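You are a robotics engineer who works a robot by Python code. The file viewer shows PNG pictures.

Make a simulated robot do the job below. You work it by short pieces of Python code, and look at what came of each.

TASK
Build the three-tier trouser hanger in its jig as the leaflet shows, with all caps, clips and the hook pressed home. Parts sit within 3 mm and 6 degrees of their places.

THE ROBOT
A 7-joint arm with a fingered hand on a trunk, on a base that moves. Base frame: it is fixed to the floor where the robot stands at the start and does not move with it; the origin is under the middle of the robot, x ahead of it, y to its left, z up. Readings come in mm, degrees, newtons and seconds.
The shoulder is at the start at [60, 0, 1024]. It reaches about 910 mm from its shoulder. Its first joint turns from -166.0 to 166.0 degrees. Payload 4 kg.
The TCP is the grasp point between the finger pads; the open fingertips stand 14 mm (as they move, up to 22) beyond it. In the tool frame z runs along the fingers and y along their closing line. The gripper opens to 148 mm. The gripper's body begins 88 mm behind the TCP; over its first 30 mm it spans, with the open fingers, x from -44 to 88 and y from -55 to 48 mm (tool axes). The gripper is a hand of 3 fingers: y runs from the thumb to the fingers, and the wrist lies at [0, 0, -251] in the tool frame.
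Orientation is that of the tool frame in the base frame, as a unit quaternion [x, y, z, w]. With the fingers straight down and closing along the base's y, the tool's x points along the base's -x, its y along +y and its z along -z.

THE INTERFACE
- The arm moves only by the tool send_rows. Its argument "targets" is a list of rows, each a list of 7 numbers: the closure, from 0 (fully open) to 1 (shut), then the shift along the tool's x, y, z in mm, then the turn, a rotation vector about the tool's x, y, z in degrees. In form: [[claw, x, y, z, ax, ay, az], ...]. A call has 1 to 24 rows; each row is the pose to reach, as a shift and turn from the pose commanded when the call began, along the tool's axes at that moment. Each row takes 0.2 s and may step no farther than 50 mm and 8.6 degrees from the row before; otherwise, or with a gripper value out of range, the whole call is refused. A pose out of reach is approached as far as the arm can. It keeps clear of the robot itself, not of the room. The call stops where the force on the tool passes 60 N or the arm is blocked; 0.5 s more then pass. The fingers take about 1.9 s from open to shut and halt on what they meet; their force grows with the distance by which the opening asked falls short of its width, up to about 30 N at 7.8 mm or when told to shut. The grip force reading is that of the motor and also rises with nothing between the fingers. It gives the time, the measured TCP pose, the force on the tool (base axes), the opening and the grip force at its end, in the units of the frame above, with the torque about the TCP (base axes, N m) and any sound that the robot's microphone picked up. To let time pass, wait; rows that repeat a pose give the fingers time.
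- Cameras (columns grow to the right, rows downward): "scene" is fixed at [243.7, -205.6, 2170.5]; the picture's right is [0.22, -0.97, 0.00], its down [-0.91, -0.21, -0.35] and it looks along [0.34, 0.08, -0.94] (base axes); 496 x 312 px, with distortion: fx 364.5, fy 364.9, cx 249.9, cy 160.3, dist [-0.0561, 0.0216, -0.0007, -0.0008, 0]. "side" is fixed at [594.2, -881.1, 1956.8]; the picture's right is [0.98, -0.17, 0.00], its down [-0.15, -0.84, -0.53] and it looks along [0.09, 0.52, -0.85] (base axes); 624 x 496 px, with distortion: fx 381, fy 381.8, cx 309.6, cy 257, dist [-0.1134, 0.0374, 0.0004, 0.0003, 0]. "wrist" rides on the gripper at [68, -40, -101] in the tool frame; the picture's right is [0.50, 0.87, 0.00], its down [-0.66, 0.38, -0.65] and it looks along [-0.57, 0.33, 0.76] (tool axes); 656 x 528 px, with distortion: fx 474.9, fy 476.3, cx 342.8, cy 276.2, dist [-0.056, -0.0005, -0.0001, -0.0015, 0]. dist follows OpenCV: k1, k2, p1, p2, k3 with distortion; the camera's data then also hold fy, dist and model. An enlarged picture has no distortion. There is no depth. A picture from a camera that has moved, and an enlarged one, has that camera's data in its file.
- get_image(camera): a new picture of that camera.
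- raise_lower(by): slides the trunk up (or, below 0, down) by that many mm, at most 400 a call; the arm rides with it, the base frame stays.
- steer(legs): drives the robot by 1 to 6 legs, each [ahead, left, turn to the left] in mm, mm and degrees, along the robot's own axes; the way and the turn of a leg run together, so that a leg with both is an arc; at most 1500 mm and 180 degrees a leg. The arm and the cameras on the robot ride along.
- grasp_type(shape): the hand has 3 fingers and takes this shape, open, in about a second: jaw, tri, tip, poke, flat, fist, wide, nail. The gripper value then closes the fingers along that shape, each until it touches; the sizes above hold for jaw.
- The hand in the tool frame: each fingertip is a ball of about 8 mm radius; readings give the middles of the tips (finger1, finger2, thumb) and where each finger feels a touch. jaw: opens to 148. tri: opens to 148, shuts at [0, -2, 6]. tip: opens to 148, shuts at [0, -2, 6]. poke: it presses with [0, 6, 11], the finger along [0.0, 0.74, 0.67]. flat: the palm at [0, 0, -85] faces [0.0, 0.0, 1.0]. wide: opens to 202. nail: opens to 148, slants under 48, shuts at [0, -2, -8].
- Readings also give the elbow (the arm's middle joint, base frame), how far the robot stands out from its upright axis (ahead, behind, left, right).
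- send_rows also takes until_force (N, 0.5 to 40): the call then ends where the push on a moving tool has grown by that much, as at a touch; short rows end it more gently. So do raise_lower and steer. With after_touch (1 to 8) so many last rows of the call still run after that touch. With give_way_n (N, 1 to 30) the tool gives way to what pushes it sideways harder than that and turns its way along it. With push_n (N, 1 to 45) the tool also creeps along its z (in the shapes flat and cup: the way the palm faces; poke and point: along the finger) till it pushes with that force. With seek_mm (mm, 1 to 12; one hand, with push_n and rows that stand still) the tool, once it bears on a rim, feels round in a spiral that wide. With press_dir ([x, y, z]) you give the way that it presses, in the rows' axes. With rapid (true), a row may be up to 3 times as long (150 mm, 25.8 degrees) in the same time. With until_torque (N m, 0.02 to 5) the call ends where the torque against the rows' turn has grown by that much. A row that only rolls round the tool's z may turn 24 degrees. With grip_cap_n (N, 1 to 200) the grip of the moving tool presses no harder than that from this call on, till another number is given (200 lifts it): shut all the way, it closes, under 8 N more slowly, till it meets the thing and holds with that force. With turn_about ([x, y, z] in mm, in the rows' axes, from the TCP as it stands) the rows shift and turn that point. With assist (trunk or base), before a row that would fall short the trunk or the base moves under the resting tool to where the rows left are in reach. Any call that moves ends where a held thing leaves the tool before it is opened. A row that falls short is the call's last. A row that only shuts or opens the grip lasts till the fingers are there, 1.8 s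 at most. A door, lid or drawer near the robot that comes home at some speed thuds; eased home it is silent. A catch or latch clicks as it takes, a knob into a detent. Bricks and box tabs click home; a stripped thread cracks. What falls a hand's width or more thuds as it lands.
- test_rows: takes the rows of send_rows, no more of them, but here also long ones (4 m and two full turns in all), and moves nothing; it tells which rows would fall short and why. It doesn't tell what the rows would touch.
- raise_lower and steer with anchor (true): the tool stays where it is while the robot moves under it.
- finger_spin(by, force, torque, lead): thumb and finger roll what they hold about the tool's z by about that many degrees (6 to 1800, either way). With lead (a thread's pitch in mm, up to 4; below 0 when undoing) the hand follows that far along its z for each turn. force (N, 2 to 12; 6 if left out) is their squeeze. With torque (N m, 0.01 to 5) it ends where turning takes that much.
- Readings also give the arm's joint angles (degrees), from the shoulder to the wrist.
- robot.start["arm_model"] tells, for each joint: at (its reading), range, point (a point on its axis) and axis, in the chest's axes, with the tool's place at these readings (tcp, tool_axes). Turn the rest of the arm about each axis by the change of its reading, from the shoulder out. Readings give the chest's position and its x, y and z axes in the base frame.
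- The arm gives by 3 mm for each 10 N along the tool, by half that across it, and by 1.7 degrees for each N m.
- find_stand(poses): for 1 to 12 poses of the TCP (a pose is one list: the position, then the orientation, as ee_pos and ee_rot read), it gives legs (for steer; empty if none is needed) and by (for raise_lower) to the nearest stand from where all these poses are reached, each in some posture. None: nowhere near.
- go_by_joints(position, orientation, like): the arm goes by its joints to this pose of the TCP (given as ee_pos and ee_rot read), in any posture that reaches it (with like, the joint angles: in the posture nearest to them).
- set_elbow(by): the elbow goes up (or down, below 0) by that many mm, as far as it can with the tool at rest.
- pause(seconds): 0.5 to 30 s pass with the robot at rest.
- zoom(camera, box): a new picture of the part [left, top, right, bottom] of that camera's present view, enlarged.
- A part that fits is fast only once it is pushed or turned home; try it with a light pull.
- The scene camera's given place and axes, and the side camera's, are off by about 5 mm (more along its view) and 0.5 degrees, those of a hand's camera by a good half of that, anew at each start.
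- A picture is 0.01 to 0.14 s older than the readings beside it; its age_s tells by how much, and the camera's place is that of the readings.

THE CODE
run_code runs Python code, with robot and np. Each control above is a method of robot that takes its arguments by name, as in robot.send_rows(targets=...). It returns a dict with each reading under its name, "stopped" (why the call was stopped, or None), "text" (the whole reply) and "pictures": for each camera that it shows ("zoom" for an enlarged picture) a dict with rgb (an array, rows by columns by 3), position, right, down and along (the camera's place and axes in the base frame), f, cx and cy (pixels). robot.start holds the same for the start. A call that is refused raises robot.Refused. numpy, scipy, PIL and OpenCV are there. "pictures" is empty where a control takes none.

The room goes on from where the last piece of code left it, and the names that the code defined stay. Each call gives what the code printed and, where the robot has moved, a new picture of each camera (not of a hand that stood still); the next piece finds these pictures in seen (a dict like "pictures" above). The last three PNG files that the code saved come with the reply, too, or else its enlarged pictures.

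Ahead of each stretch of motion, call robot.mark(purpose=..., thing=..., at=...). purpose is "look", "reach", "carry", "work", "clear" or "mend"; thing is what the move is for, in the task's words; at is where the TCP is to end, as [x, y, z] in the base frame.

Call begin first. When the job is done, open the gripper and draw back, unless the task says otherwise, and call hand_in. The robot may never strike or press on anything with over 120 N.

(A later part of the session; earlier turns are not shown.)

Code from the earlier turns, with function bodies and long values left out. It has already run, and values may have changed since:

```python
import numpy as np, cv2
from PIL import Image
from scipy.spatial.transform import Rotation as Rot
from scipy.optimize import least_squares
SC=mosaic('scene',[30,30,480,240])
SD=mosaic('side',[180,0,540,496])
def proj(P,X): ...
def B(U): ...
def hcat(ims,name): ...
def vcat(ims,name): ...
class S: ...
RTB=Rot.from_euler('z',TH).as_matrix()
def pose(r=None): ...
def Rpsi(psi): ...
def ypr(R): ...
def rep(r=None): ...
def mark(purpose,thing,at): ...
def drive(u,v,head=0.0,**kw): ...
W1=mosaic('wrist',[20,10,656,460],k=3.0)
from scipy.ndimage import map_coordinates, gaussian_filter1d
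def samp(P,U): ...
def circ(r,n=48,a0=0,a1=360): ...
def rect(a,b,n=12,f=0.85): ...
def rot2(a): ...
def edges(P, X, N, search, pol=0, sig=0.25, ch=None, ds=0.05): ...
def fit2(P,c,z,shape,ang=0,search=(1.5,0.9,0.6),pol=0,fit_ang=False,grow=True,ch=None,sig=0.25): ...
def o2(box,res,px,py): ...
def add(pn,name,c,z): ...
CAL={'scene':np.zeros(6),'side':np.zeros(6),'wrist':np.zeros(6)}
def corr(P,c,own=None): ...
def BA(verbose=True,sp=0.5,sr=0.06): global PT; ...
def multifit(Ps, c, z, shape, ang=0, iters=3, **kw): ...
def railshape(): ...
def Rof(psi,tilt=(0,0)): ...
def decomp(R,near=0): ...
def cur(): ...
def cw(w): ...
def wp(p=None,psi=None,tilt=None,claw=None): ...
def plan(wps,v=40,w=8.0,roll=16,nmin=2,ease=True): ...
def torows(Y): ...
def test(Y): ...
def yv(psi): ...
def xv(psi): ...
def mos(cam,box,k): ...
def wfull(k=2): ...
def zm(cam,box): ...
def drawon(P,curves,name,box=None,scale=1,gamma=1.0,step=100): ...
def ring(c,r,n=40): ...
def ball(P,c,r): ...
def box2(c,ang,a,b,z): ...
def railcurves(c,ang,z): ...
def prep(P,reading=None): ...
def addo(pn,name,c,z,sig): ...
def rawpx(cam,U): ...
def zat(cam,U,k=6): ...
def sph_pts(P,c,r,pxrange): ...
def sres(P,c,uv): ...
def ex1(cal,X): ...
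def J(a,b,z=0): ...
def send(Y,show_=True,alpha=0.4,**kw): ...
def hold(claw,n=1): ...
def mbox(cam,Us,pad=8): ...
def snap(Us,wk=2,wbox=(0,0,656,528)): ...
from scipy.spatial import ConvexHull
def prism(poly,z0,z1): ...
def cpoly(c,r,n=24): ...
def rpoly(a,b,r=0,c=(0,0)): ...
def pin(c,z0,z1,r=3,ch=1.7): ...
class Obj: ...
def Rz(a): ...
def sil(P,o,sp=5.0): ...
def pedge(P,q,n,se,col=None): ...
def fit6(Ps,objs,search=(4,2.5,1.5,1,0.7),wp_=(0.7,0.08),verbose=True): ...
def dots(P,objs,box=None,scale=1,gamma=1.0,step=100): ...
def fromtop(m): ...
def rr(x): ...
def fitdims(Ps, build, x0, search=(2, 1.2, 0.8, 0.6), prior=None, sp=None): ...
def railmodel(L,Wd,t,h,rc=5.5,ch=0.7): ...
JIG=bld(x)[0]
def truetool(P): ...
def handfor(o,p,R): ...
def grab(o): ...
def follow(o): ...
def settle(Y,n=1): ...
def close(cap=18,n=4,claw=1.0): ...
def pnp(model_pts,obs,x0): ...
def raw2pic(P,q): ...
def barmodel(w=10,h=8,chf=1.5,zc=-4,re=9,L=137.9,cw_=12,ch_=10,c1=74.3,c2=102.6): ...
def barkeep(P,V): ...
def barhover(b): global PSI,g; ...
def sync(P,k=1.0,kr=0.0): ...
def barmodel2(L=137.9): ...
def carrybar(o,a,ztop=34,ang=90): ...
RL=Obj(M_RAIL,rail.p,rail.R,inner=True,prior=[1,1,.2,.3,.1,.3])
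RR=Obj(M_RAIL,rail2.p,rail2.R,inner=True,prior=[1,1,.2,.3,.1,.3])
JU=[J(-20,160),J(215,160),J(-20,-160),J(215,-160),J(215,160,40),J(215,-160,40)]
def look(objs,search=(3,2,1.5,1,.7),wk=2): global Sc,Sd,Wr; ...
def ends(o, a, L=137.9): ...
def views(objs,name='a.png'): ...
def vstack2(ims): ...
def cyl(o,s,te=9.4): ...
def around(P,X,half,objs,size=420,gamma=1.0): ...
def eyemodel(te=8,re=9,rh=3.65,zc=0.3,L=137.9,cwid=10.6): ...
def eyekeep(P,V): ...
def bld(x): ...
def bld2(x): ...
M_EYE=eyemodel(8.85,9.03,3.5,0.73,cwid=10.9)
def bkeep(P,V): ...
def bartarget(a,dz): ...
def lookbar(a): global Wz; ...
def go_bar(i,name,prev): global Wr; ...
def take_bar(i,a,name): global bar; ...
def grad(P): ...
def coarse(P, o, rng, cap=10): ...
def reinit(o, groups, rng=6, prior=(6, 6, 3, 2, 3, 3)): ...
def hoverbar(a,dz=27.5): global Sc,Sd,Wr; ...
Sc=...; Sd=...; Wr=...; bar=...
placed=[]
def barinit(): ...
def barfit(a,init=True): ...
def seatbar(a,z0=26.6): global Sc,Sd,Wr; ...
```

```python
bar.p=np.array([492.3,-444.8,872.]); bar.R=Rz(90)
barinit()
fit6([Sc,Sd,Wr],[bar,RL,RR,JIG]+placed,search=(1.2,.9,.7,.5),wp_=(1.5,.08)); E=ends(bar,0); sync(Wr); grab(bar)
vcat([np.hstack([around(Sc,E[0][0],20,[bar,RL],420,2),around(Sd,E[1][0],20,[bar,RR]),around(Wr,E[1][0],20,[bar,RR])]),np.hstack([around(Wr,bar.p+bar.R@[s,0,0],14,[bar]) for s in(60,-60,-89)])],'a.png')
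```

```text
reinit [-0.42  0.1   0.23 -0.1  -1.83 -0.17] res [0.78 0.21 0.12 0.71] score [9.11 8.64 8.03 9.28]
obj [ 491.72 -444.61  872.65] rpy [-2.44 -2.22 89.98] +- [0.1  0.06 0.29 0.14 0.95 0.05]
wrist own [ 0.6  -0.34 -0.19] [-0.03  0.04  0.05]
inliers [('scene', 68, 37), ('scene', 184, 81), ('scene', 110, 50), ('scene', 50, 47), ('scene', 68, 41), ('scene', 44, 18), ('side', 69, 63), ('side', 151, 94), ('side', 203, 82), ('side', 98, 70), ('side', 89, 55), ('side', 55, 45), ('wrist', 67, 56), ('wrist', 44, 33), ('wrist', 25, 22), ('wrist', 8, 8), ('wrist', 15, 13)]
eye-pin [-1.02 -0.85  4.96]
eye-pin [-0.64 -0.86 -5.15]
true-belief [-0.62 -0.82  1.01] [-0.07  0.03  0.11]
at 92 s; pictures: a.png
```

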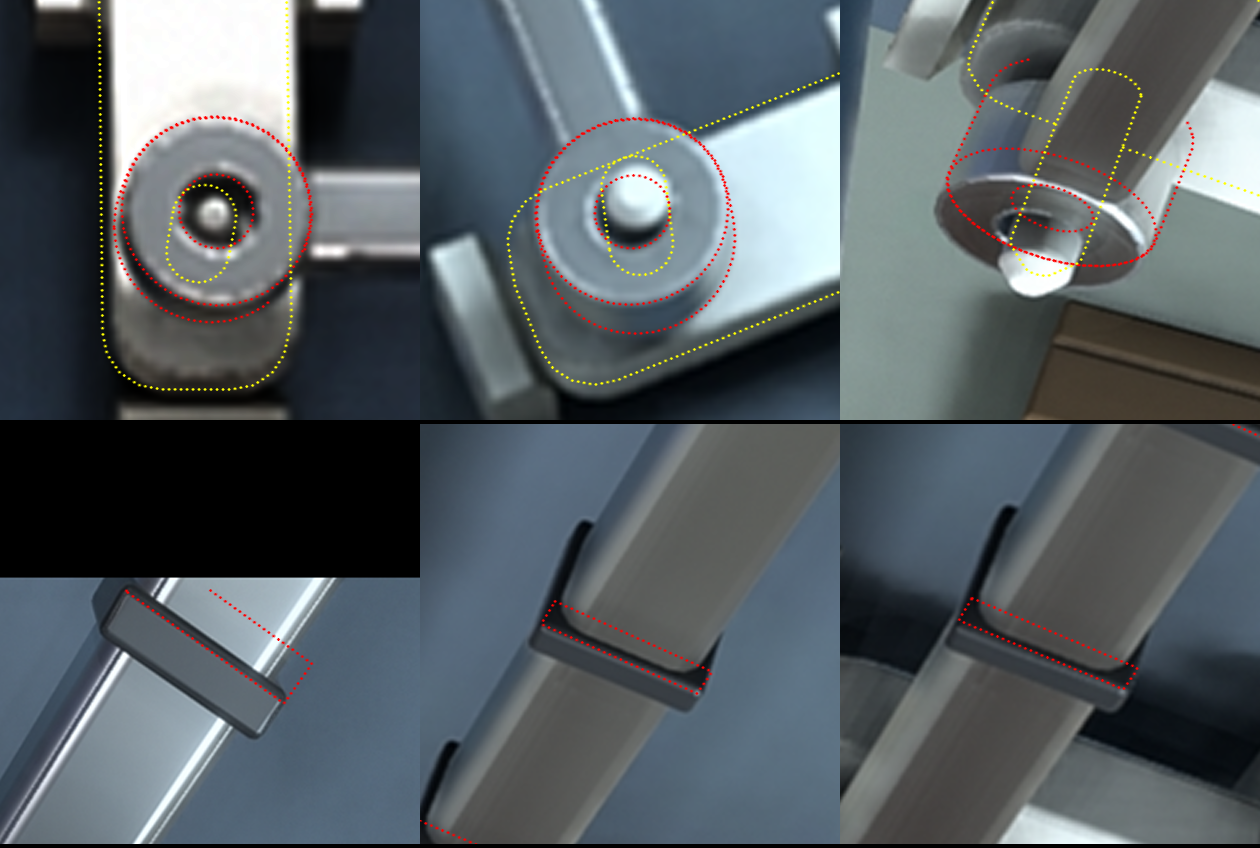

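```python
x=cur()
r=send(plan([wp(x[:3]+[0.2,1.4,-1.5]),wp(x[:3]+[0.2,1.6,-10])],v=1.6,nmin=4),until_force=4)
Sc,Sd,Wr=snap(JU); bar.p,bar.R=bartarget(0,9); bar.p[1]-=0.7
RL.free=RR.free=True; RL.prior=RR.prior=[1,1,.2,.3,.1,.3]
E=barfit(0,False)
```

```text
t 93.4 pos [ 497.28 -446.14  869.  ] yaw/lean [-91.02  -5.41  -0.17] F [-0.83 -0.94  1.3 ] Tq [0.01 0.02 0.  ] w 10.3 g 10.3 stop stopped in row 4: the force on the tool changed by as much as was asked; the commanded pose now lies on the row's line, as far along as the tool got
   tips [[7.5, 5.0, 3.6], [-4.6, 4.1, 4.7], [-0.1, -16.0, 6.4]] elbow [ 290.31 -530.81 1332.9 ] q [-45.1, 17.4, -19.8, 121.9, 10.9, 47.1, 19.0] chest [ 130.17 -616.4  1025.2 ]
    {'touch': [[5.9, 0.7, 4.1], [-2.5, 0.1, 6.4], [-0.4, -10.9, 6.0]], "joints allow a turn about the tool's z of": [200.0, -260.0], 'stopped in row 4': "the force on the tool changed by as much as was asked; the commanded pose now lies on the row's line, as far along as the tool got"}
time: 93.4
ee_pos: [583.2, -325.9, 869.0]
ee_rot: [0.631, 0.775, -0.038, -0.028]
ft_force: [-0.6, -1.1, 1.3]
wrist_torque: [0.01, 0.02, 0.0]
width: 10.3
grasp_force: 10.3
shape: jaw
fingertips: [[7.5, 5.0, 3.6], [-4.6, 4.1, 4.7], [-0.1, -16.0, 6.4]]
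touch: [[5.9, 0.7, 4.1], [-2.5, 0.1, 6.4], [-0.4, 
obj [ 493.13 -443.83  864.52] rpy [ 0.97  0.31 89.41] +- [0.15 0.07 0.54 0.24 1.2  0.07]
obj [ 589.85 -305.87  856.14] rpy [ 0.14  0.05 -0.02] +- [0.07 0.03 0.1  0.24 0.07 0.03]
obj [ 589.44 -581.88  855.91] rpy [ 0.1  -0.12 -0.25] +- [0.07 0.03 0.08 0.22 0.05 0.03]
wrist own [ 0.8  -0.08 -1.05] [-0.01  0.04  0.02]
inliers [('scene', 76, 38), ('scene', 204, 171), ('scene', 102, 87), ('scene', 46, 44), ('scene', 71, 41), ('scene', 47, 20), ('side', 50, 26), ('side', 145, 123), ('side', 256, 218), ('side', 100, 77), ('side', 89, 53), ('side', 59, 42), ('wrist', 47, 43), ('wrist', 98, 93), ('wrist', 14, 14), ('wrist', 15, 4), ('wrist', 13, 5)]
eye-pin [ 2.18 -0.05 -9.21]
eye-pin [-0.19 -0.24 -7.19]
true-belief [ 1.21  0.51 -0.13] [-0.04  0.01  0.12]
at 93 s; pictures: scene, wrist, side, a.png
```

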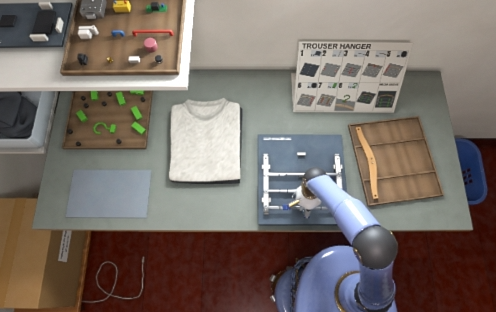

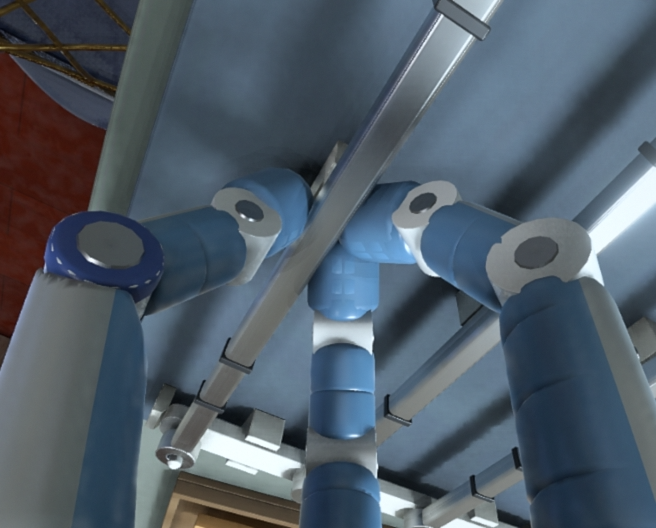

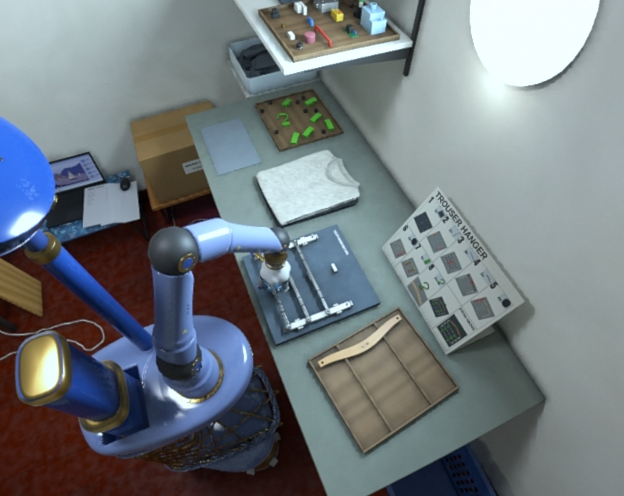

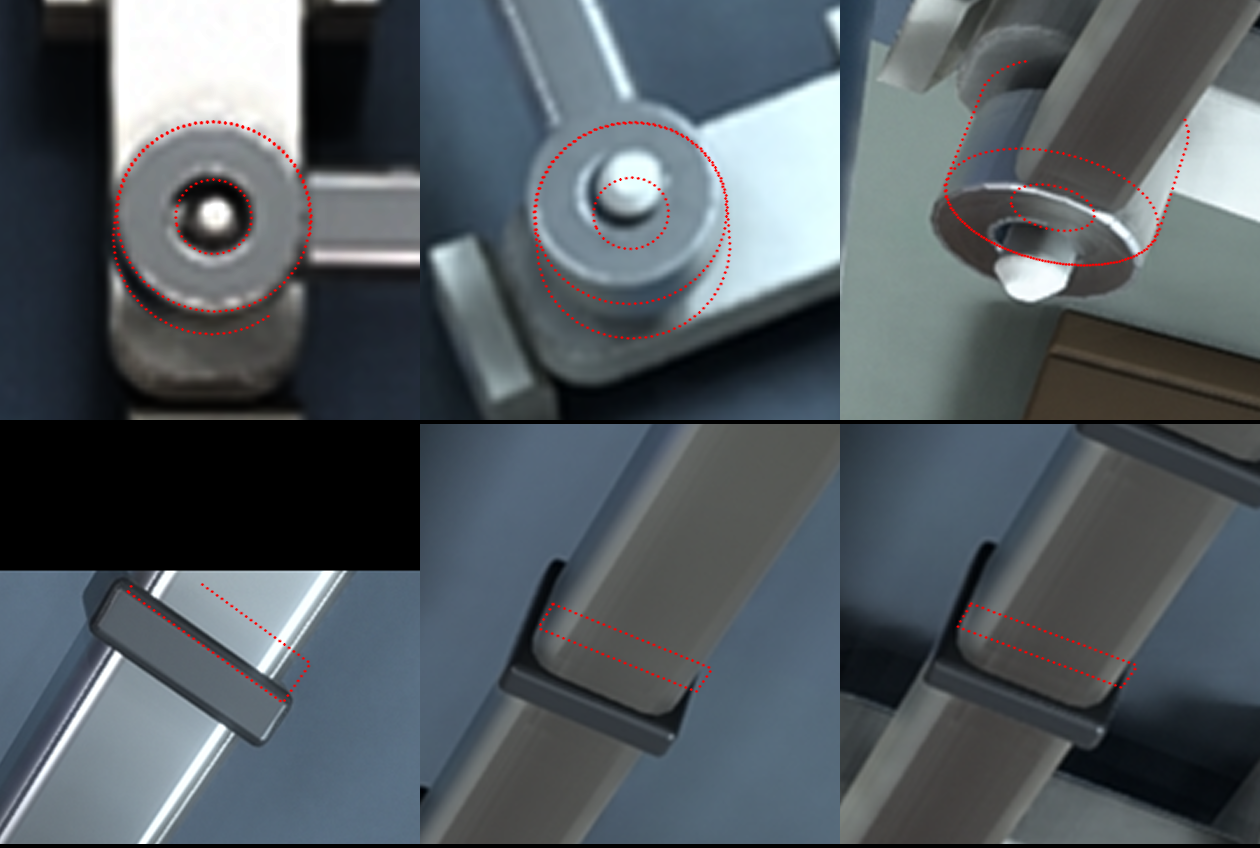

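```python
RL.free=RR.free=False
bar.p=np.array([491.8,-444.,871.]); bar.R=Rz(90)
fit6([Wr],[RL,RR,JIG]+placed,search=(4,3,2,1),wp_=(1.5,.08))
def frompanel(P,X,half,px,py,size=420):
    q=proj(P,B(X)); h=int(half*P.f/np.linalg.norm(B(X)-P.pos)); return np.array([int(q[0])-h+px*2*h/size,int(q[1])-h+py*2*h/size])
bo=Obj(M_EYE,[493.13,-443.83,864.52],Rot.from_euler('xyz',[.97,.31,89.41],degrees=True).as_matrix())
pp=lambda s:bo.p+bo.R@[s,0,0]
own=Wr.own.copy(); corr(Wr,CAL['wrist'],np.r_[RTB@[0.8,-0.08,-1.05],0,0,0])
ob=[(Sc,frompanel(Sc,pp(137.9),20,213,218)),(Sd,frompanel(Sd,pp(-137.9),20,202,192)),(Wr,frompanel(Wr,pp(-137.9),20,197,241)),(Wr,frompanel(Wr,pp(60),14,192,238)),(Wr,frompanel(Wr,pp(-60),14,168,292)),(Wr,frompanel(Wr,pp(-89),14,176,287))]
corr(Wr,CAL['wrist'],own)
mp=[(137.9,0,0),(-137.9,0,0),(-137.9,0,0),(60.58,0,.7),(-60.58,0,.7),(-89.19,0,.7)]
def rr(x):
    R=Rz(90)@Rot.from_rotvec(np.radians(x[3:])).as_matrix()
    return np.concatenate([(proj(P,B(x[:3]+R@np.array(m)))-q)/(P.f/np.linalg.norm(B(x[:3]+R@np.array(m))-P.pos)) for (P,q),m in zip(ob,mp)]+[[x[3]*0.1]])
s=least_squares(rr,[492,-444,871,0,0,0]); print(s.x,s.fun)
bar.p=s.x[:3]; bar.R=Rz(90)@Rot.from_rotvec(np.radians(s.x[3:])).as_matrix()
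fit6([Sc,Sd,Wr],[bar,RL,RR,JIG]+placed,search=(1,.8,.6,.5),wp_=(1.5,.08)); E=ends(bar,0); sync(Wr); grab(bar)
vcat([np.hstack([around(Sc,E[0][0],20,[bar,RL],420,2),around(Sd,E[1][0],20,[bar,RR]),around(Wr,E[1][0],20,[bar,RR])]),np.hstack([around(Wr,bar.p+bar.R@[s,0,0],14,[bar]) for s in(60,-60)]+[around(Wr,bar.p,30,[JIG])]),np.hstack([around(Sd,bar.p,45,[JIG]),around(Sc,bar.p,45,[JIG]),around(Sd,E[0][0],30,[RL])])],'a.png')
```

```text
wrist own [0.6  2.   0.09] [-0.02  0.02  0.03]
inliers [('wrist', 105, 79), ('wrist', 29, 20), ('wrist', 19, 14), ('wrist', 25, 6)]
[ 491.48 -443.14  872.76    0.5    -1.71    0.06] [-0.06 -0.06  0.26 -0.02  0.05  0.1   0.06 -0.01 -0.17 -0.02 -0.21 -0.21  0.05]
obj [ 491.52 -443.16  873.12] rpy [-0.95 -1.79 90.01] +- [0.09 0.05 0.26 0.12 0.78 0.05]
wrist own [ 0.79 -0.18 -0.89] [0.03 0.02 0.01]
inliers [('scene', 78, 41), ('scene', 204, 171), ('scene', 102, 87), ('scene', 46, 44), ('scene', 71, 41), ('scene', 47, 20), ('side', 71, 62), ('side', 145, 123), ('side', 256, 218), ('side', 100, 77), ('side', 89, 53), ('side', 59, 42), ('wrist', 83, 68), ('wrist', 97, 90), ('wrist', 16, 14), ('wrist', 11, 8), ('wrist', 12, 10)]
eye-pin [-0.86  0.56  4.45]
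eye-pin [-0.38  0.48 -3.65]
true-belief [ 0.   -0.03  0.12] [ 0.   -0.01  0.1 ]
at 93 s; pictures: a.png
```

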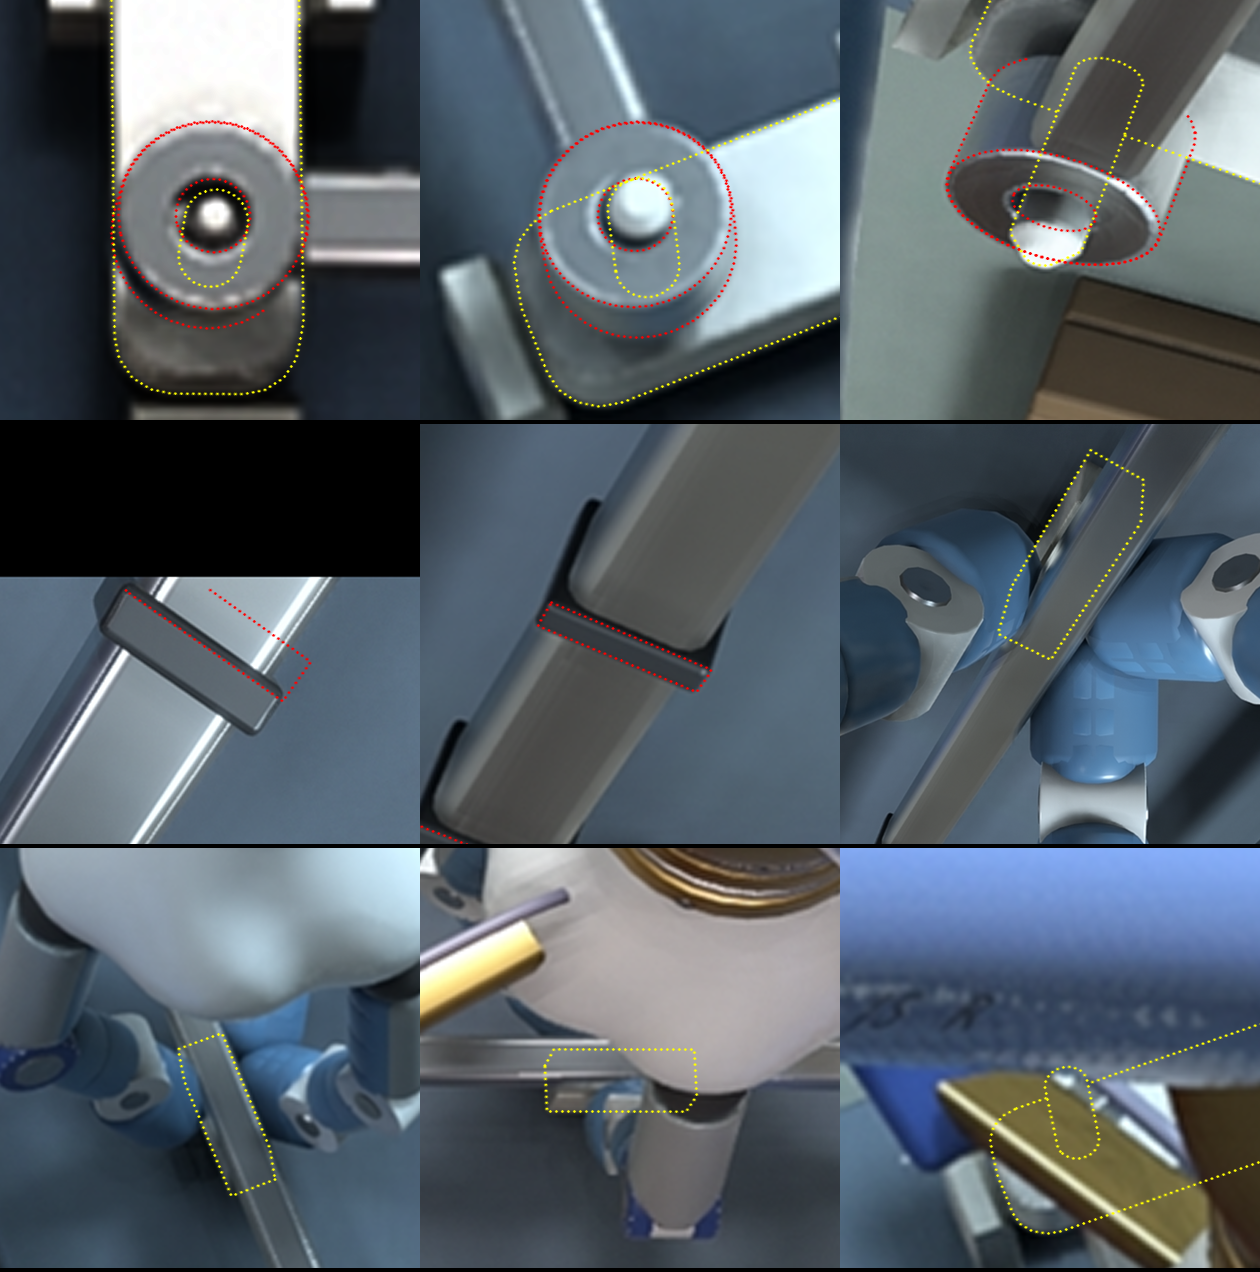

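```python
x=cur(); mark('clear','third bar',[x[0],x[1],892])
r=send(hold(cw(29),2),alpha=0)
Sc,Sd,Wr=snap(JU); bar.p,bar.R=bartarget(0,9)
E=barfit(0,False)
```

```text
t 94.8 pos [ 497.96 -444.04  869.7 ] yaw/lean [-91.01  -5.32  -0.1 ] F [ 0.26 -0.67 -0.7 ] Tq [ 0.02 -0.02 -0.01] w 27.6 g 0.2 stop None
   tips [[19.2, 9.9, 5.9], [-19.2, 12.2, 5.9], [-0.6, -21.8, 5.5]] elbow [ 290.31 -530.81 1332.9 ] q [-45.1, 17.4, -19.7, 121.9, 11.0, 47.0, 19.1] chest [ 130.1  -616.28 1025.2 ]
    {'mean force': [0.09, -0.13, 0.47], "joints allow a turn about the tool's z of": [200.0, -260.0]}
   reading-aim [-0.54  1.63  0.71] [ 0.07 -0.09 -0.  ]
obj [ 491.26 -443.17  865.03] rpy [ 0.3  -0.09 90.09] +- [0.09 0.06 0.25 0.12 0.75 0.04]
wrist own [ 0.12  1.52 -0.18] [-0.01  0.08  0.02]
inliers [('scene', 79, 40), ('scene', 191, 73), ('scene', 107, 60), ('scene', 53, 50), ('scene', 73, 34), ('scene', 46, 18), ('side', 69, 57), ('side', 148, 43), ('side', 255, 165), ('side', 108, 76), ('side', 76, 51), ('side', 61, 46), ('wrist', 94, 87), ('wrist', 109, 103), ('wrist', 41, 40), ('wrist', 27, 20), ('wrist', 18, 13)]
eye-pin [-1.31  0.62 -7.72]
eye-pin [-0.43  0.41 -7.66]
true-belief [-0.16  3.15  0.97] [0.05 0.01 0.09]
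at 95 s; pictures: scene, wrist, side, a.png
```

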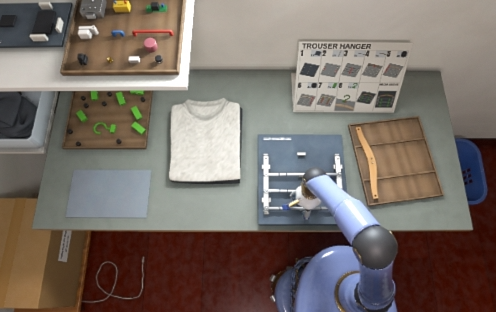

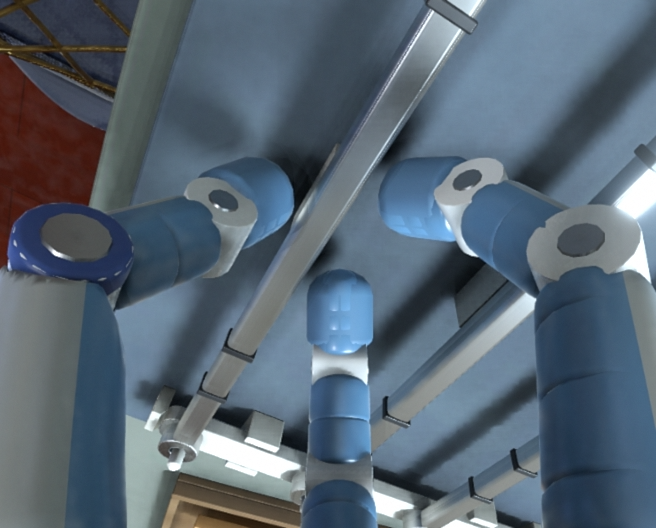

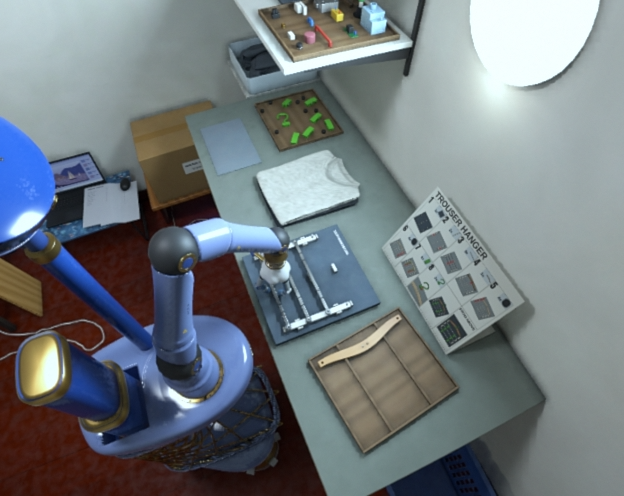

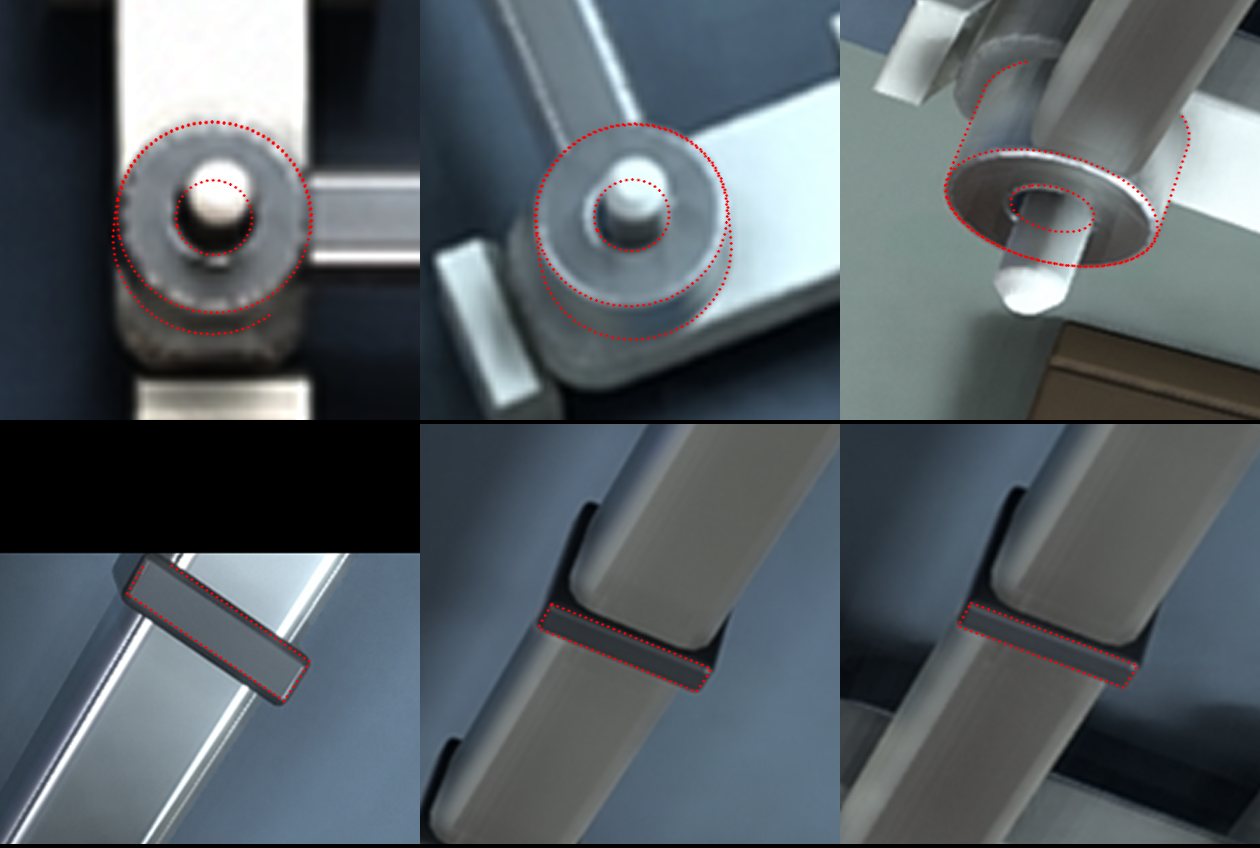

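```python
import inspect
placed.append(Obj(M_EYE[2:4]+M_EYE[6:],bar.p,bar.R,inner=True,free=False))
def sil(P,o,sp=5.0):
    H=[]; out=[]
    for V in o.m:
        W=B(V@o.R.T+o.p)
        if (((W-P.pos)@P.R)[:,2]<15).any(): H.append(None); continue
        uv=proj(P,W); H.append((uv,ConvexHull(uv)))
    for i,(V,hh) in enumerate(zip(o.m,H)):
        if hh is None: continue
        inn=(o.inner is True) or (o.inner is not False and i>=o.inner)
        uv,h=hh; idx=h.vertices; cen=uv[idx].mean(0); pts_=[];nr=[];acc=0
        for a,b in zip(idx,np.roll(idx,-1)):
            d=uv[b]-uv[a]; L=np.linalg.norm(d)
            if L<1e-6: continue
            n=np.array([d[1],-d[0]])/L; n*=np.sign(n@(uv[a]-cen))
            t=np.arange(acc,L,sp); acc=(acc-L)%sp
            for q in t: pts_.append(V[a]+(V[b]-V[a])*q/L); nr.append(n)
        if not pts_: continue
        pts_=np.array(pts_); nr=np.array(nr); q=proj(P,B(pts_@o.R.T+o.p)); m=(q[:,0]>8)&(q[:,1]>8)&(q[:,0]<P.rgb.shape[1]-9)&(q[:,1]<P.rgb.shape[0]-9)
        for j,h2 in enumerate(H):
            if j!=i and h2 is not None and not(inn and j<i): m&=((q+nr*0.6)@h2[1].equations[:,:2].T+h2[1].equations[:,2]).max(1)>0
        if o.keep is not None: m&=o.keep(P,pts_)
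        out.append((pts_[m],nr[m]))
    if not out: return np.zeros((0,3)),np.zeros((0,2))
    return np.vstack([a for a,b in out]),np.vstack([b for a,b in out])
yc=(PT['yk0']+PT['yk1'])/2; d=PT['yk1']-PT['yk0']; ya=np.degrees(np.arctan2(d[1],d[0])); RY=Rz(ya)   # x toward the near hole
if (RY[:,1]@[0,-1,0])<0: ya+=180; RY=Rz(ya)
print(yc,ya,np.linalg.norm(d),RY[:,1])
xs=np.linspace(-146,146,147); ys=np.arange(-25,50,0.1)
Xg,Yg=np.meshgrid(xs,ys,indexing='ij'); I=samp(SC,np.stack([Xg,Yg,0*Xg],-1)@RY.T+yc); I2=samp(SD,np.stack([Xg,Yg,0*Xg],-1)@RY.T+yc)
hi=[];lo=[]
for a,b in zip(I,I2):
    m=np.where(b[:,0]>165)[0]; m2=np.where(a[:,0]>175)[0]; lo.append(ys[m[0]]); hi.append(ys[m2[-1]])
lo=np.array(lo); hi=np.array(hi); lo=gaussian_filter1d((lo+lo[::-1])/2,1,mode='nearest'); hi=gaussian_filter1d((hi+hi[::-1])/2,1,mode='nearest')
print(np.c_[xs,lo,hi][73::6]); print('centroid y',((hi**2-lo**2)/2).sum()/(hi-lo).sum())
def yokemodel(t=9,py=22,ph=7.5,px=9,dl=0,dh=0):
    k=list(range(0,147,6)); k[-1]=146; x_=xs.copy(); x_[0]-=2.5; x_[-1]+=2.5
    segs=[prism([[x_[a],lo[a]+dl],[x_[b],lo[b]+dl],[x_[b],hi[b]+dh],[x_[a],hi[a]+dh]],-t,0) for a,b in zip(k[:-1],k[1:])]
    return segs+[prism(cpoly((s*137.9,0),3.55,24),-.1,0) for s in(-1,1)]+[pin((s*px,py),0,ph) for s in(-1,1)]
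NSEG=len(yokemodel())-4
def bld(x): return [Obj(yokemodel(*x),yc,RY,inner=NSEG)]
xy=fitdims([SC,SD,W1],bld,np.array([9,21,7.5,9,0,0.]),search=(3,2,1.2,.8))
M_YOKE=yokemodel(*xy); yoke=bld(xy)[0]
hcat([around(P,yc+RY@[0,15,0],60,[yoke],600) for P in(SC,SD,W1)],'a.png')
```

```text
[ 681.22 -699.56  842.43] -172.5085512486632 275.8015032541633 [ 0.13 -0.99  0.  ]
[[  0.     5.56  34.33]
 [ 12.     5.23  33.85]
 [ 24.     4.29  32.6 ]
 [ 36.     2.8   30.68]
 [ 48.     0.93  28.15]
 [ 60.    -1.17  25.14]
 [ 72.    -3.38  22.09]
 [ 84.    -5.48  18.87]
 [ 96.    -7.3   15.92]
 [108.    -8.64  13.29]
 [120.    -9.39  11.16]
 [132.    -9.45   9.79]
 [144.    -9.3    9.35]]
centroid y 10.350766655603405
dims [ 0.36 20.26  6.3   9.02  0.   -0.01] +- [0.08 0.09 0.25 0.1  0.02 0.02] inl 0.9781783681214421
at 95 s; pictures: a.png
```

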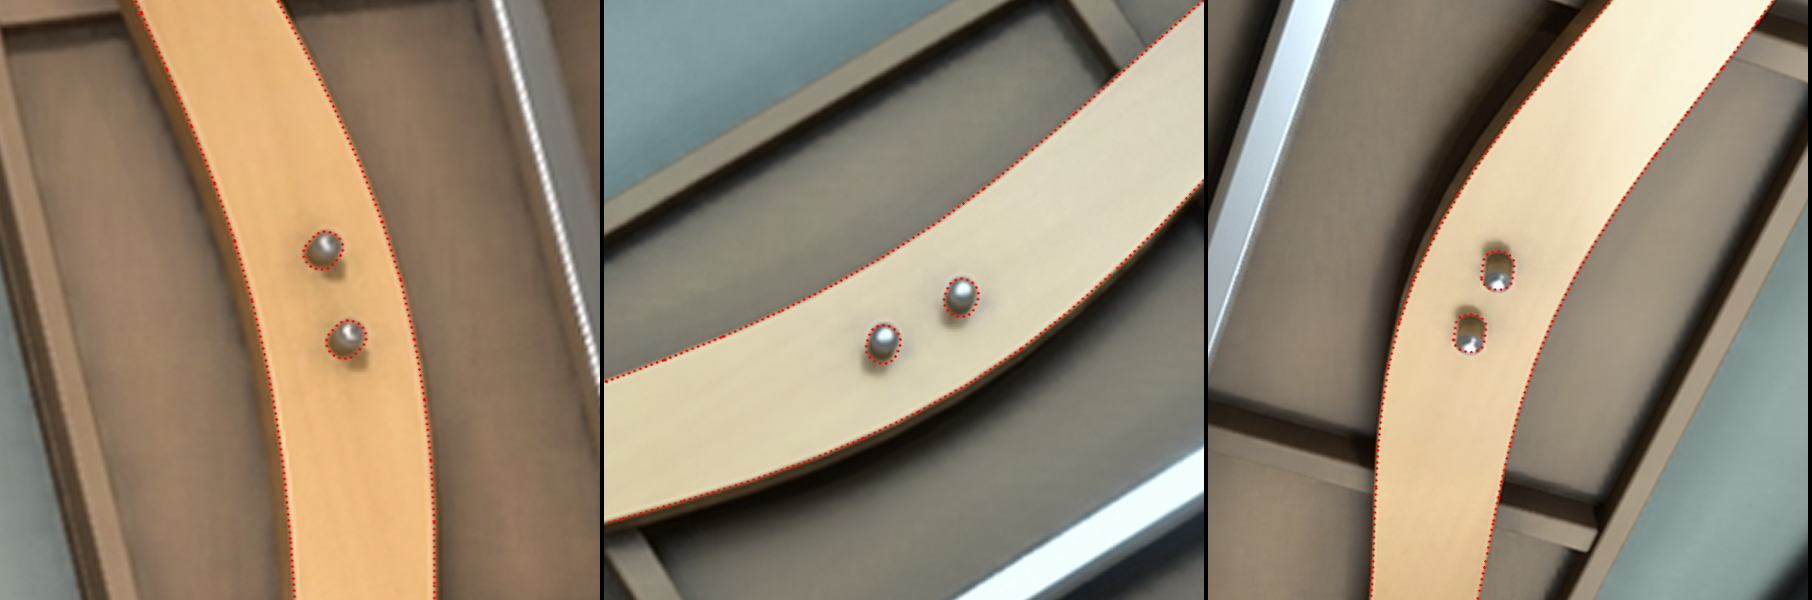

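```python
M_YOKE=yokemodel(0.3,20.2,6.4,9.02); yoke=Obj(M_YOKE,yc,RY,inner=NSEG,free=False)
PSI=ya; g=yc+RY@[0,33.0,0]; g[2]=842.2; print(PSI,g,yv(PSI))
x=cur(); mark('reach','yoke',g)
Y=plan([wp([x[0],x[1],x[2]+22]),wp([x[0]+25,x[1]-50,914],x[3]-12,(0,0),cw(40)),wp([g[0]-25,g[1]+40,900],PSI+6,None,cw(64)),wp([g[0],g[1],877],PSI),wp([g[0],g[1],868])],v=38)
print(len(Y)); r=send(settle(Y))
Wr=wfull(2); fit6([Wr],[yoke],search=(4,3,2,1,.7),wp_=(2,.08)); sync(Wr,0.6,0.5)
Image.fromarray(dots(Wr,[yoke],None,.7)).save('a.png')
```

```text
-172.5085512486632 [ 685.52 -732.27  842.2 ] [ 0.13 -0.99  0.  ]
16
t 98.5 pos [ 682.49 -733.28  871.  ] yaw/lean [-172.78   -0.11    0.01] F [-0.08  0.12  0.  ] Tq [ 0.01 -0.    0.04] w 62.2 g 0.1 stop None
   tips [[34.0, 20.4, 5.5], [-33.5, 20.4, 5.3], [-0.2, -40.2, 6.5]] elbow [ 430.54 -585.37 1263.  ] q [-12.5, 40.5, -37.9, 90.8, 27.9, 58.6, 49.0] chest [ 130.1  -616.28 1025.5 ]
    {"joints allow a turn about the tool's z of": [140.0, -280.0]}
   reading-aim [-3.03 -1.01  3.  ] [ 0.01  0.11 -0.27]
wrist own [ 1.27  0.83 -0.67] [0.   0.01 0.09]
inliers [('wrist', 250, 233)]
true-belief [ 0.   -0.9   1.12] [ 0.02  0.15 -0.01]
at 99 s; pictures: scene, wrist, side, a.png
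```

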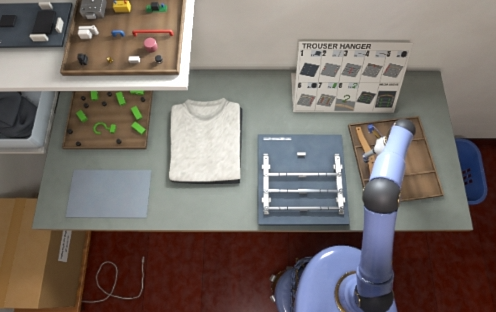

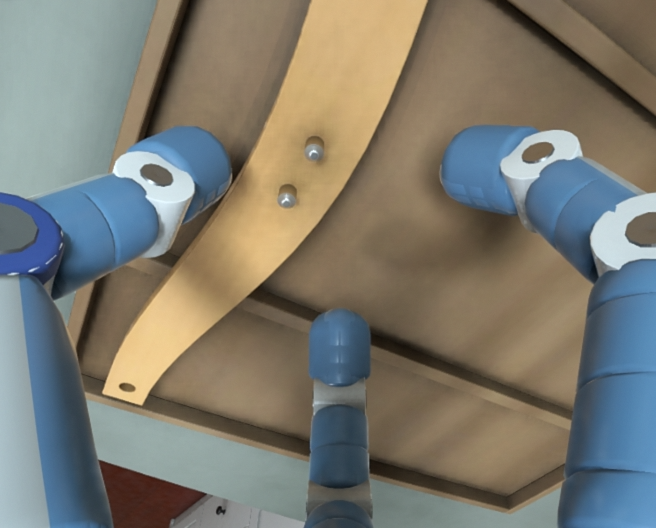

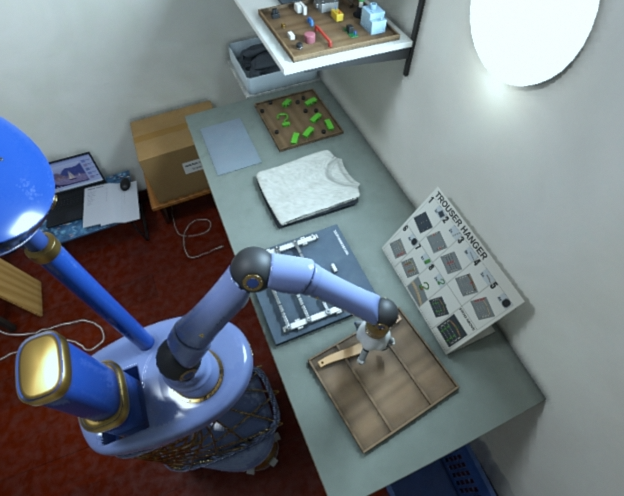

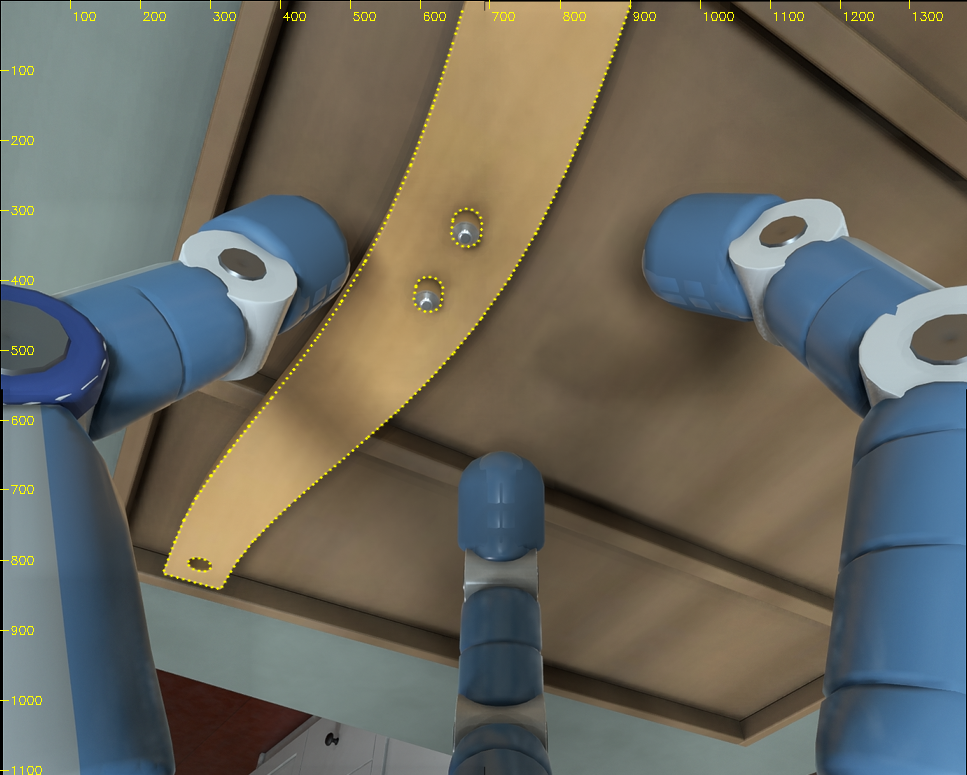

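```python
r=send(plan([wp([g[0],g[1],856],PSI,(0,0)),wp(g)],v=6),until_force=4,alpha=0)
if not r['stopped']:
    r=close(10,n=6)
    Wq=wfull(2); yoke.free=True; yoke.prior=[5,8,.5,.5,.3,3]; yoke.keep=lambda P,V:(np.abs(V[:,0])>22)|(V[:,2]>0.05)
    sh,sc=coarse(Wq,yoke,12); print(sh,sc)
    fit6([Wq],[yoke],search=(8,6,4,3,2,1,.7),wp_=(1,.08))
    Image.fromarray(dots(Wq,[yoke],None,.7)).save('a.png')
```

```text
t 100.2 pos [ 686.12 -733.08  842.3 ] yaw/lean [-172.66    0.      0.  ] F [ 0.14 -0.75  2.  ] Tq [-0.05  0.06  0.  ] w 62.5 g 0.0 stop None
   tips [[34.0, 20.4, 5.5], [-33.5, 20.4, 5.3], [-0.2, -40.2, 6.5]] elbow [ 440.85 -589.65 1251.8 ] q [-11.5, 43.3, -36.3, 91.3, 29.5, 55.3, 48.1] chest [ 130.1  -616.28 1025.5 ]
    {'touch': [[33.5, 19.7, 15.0], [-35.4, 17.9, 17.1], None], "joints allow a turn about the tool's z of": [140.0, -280.0]}
   reading-aim [ 0.6 -0.8  0.1] [ 0.    0.   -0.16]
t 102.2 pos [ 685.63 -734.81  840.1 ] yaw/lean [-172.66    0.01    0.11] F [0.95 1.02 1.8 ] Tq [ 0.06  0.01 -0.06] w 37.8 g 9.8 stop None
   tips [[16.1, 11.5, 4.0], [-18.9, 11.5, 3.2], [0.9, -28.0, 5.7]] elbow [ 438.97 -588.91 1250.5 ] q [-11.3, 43.4, -36.1, 91.1, 29.6, 55.4, 48.1] chest [ 130.12 -616.18 1025.5 ]
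    {'mean force': [0.1, -0.46, 2.58], 'touch': [[15.7, 10.3, 3.4], [-18.8, 8.8, 4.1], [0.1, -23.5, 6.9]], "joints allow a turn about the tool's z of": [140.0, -280.0]}
[69. 16.] 1.7877085613763852
obj [ 680.88 -710.75  842.43] rpy [   0.65    0.2  -173.77] +- [1.01 1.01 0.45 0.36 0.11 0.09]
wrist own [0.01 0.17 0.03] [ 0.02  0.02 -0.  ]
inliers [('wrist', 207, 197)]
at 102 s; pictures: scene, wrist, side, a.png
```

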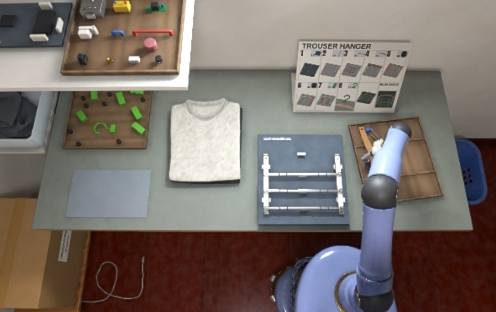

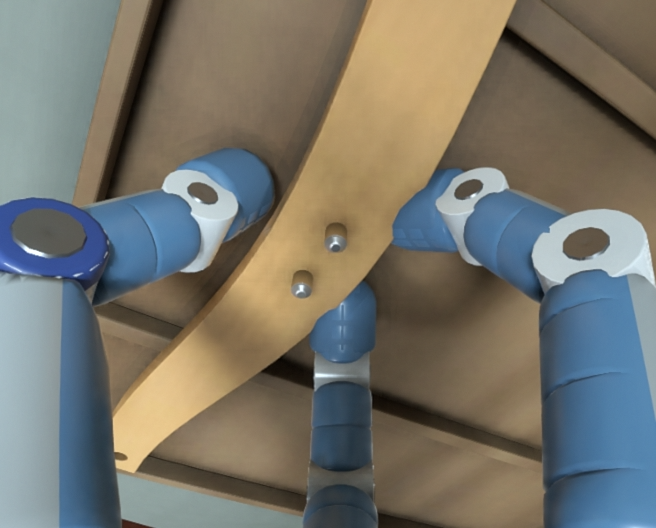

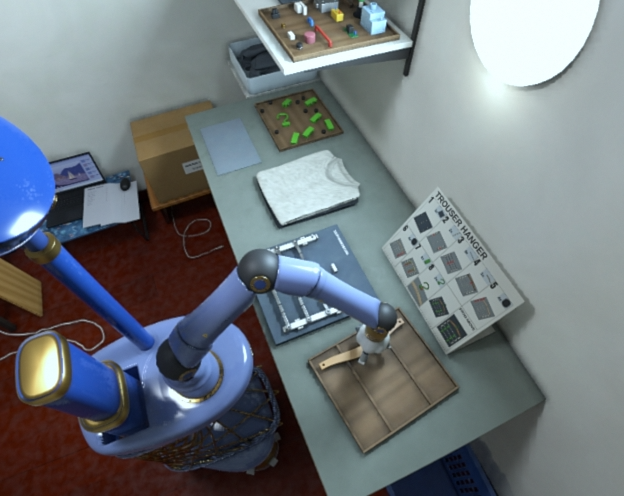

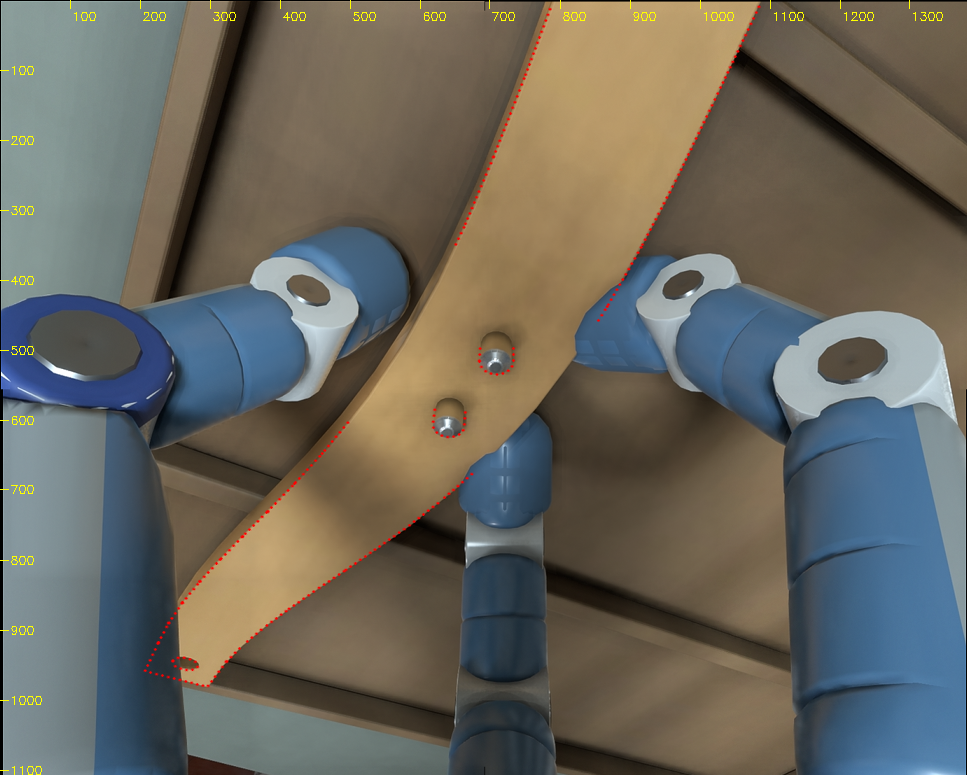

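```python
sync(Wq); grab(yoke); print(yoke.rel[0]); yoke.prior=None
mark('carry','yoke',J(195,0,9)+[23,0,0])
r=carrybar(yoke,195,34,ang=-90)
JU2=JU+[J(240,0,40)]
Sc,Sd,Wr=snap(JU2)
fit6([Wr],[RL,RR,JIG]+placed,search=(4,3,2,1),wp_=(1.5,.08))
yoke.keep=lambda P,V:((np.abs(V[:,0])>30)|(V[:,2]>0.05))
fit6([Sc,Sd,Wr],[yoke,RL,RR,JIG]+placed,search=(6,5,4,3,2,1.5,1,.7),wp_=(1.5,.08))
E=ends(yoke,195); views([yoke,RL,RR])
```

```text
true-belief [ 1.74 -2.18 -1.85] [ 0.14  0.04 -0.12]
[ -3.24 -24.33  -2.07]
17 (array([ 711.72, -440.26,  887.29]), np.float64(-88.67231004267859), array([-0.21,  0.65]), None)
t 106.1 pos [ 710.53 -436.9   885.  ] yaw/lean [-88.9   -0.78  -0.49] F [-0.64  0.35 -0.6 ] Tq [-0.06 -0.03 -0.02] w 36.9 g 9.6 stop None
   tips [[17.1, 11.1, 4.2], [-20.9, 11.8, 4.3], [0.9, -28.0, 5.7]] elbow [ 416.19 -501.67 1250.9 ] q [-29.7, 42.4, -17.3, 76.4, 12.8, 63.8, 9.6] chest [ 130.17 -616.4  1025.1 ]
    {'touch': [[16.3, 9.6, 3.9], [-19.0, 9.2, 3.9], [-0.3, -23.3, 5.4]], "joints allow a turn about the tool's z of": [190.0, -220.0]}
   reading-aim [-1.18  3.36 -2.29] [-0.29  0.13 -0.22]
wrist own [ 0.39 -0.09 -0.6 ] [0.01 0.   0.01]
inliers [('wrist', 15, 13), ('wrist', 32, 30), ('wrist', 2, 1)]
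obj [ 686.56 -440.21  886.46] rpy [  0.57  -0.59 -89.68] +- [0.05 0.07 0.14 0.06 0.27 0.02]
wrist own [ 0.19  0.04 -0.81] [-0.04 -0.02  0.06]
inliers [('scene', 135, 123), ('scene', 185, 82), ('scene', 15, 11), ('scene', 68, 63), ('scene', 45, 20), ('scene', 61, 29), ('scene', 65, 24), ('side', 224, 213), ('side', 190, 81), ('side', 246, 168), ('side', 89, 52), ('side', 75, 49), ('side', 74, 48), ('side', 85, 52), ('wrist', 194, 181), ('wrist', 16, 14), ('wrist', 32, 31), ('wrist', 2, 1)]
eye-pin [-1.57  3.62 12.25]
eye-pin [ 0.42  4.24 15.01]
at 106 s; pictures: scene, wrist, side, a.png
```

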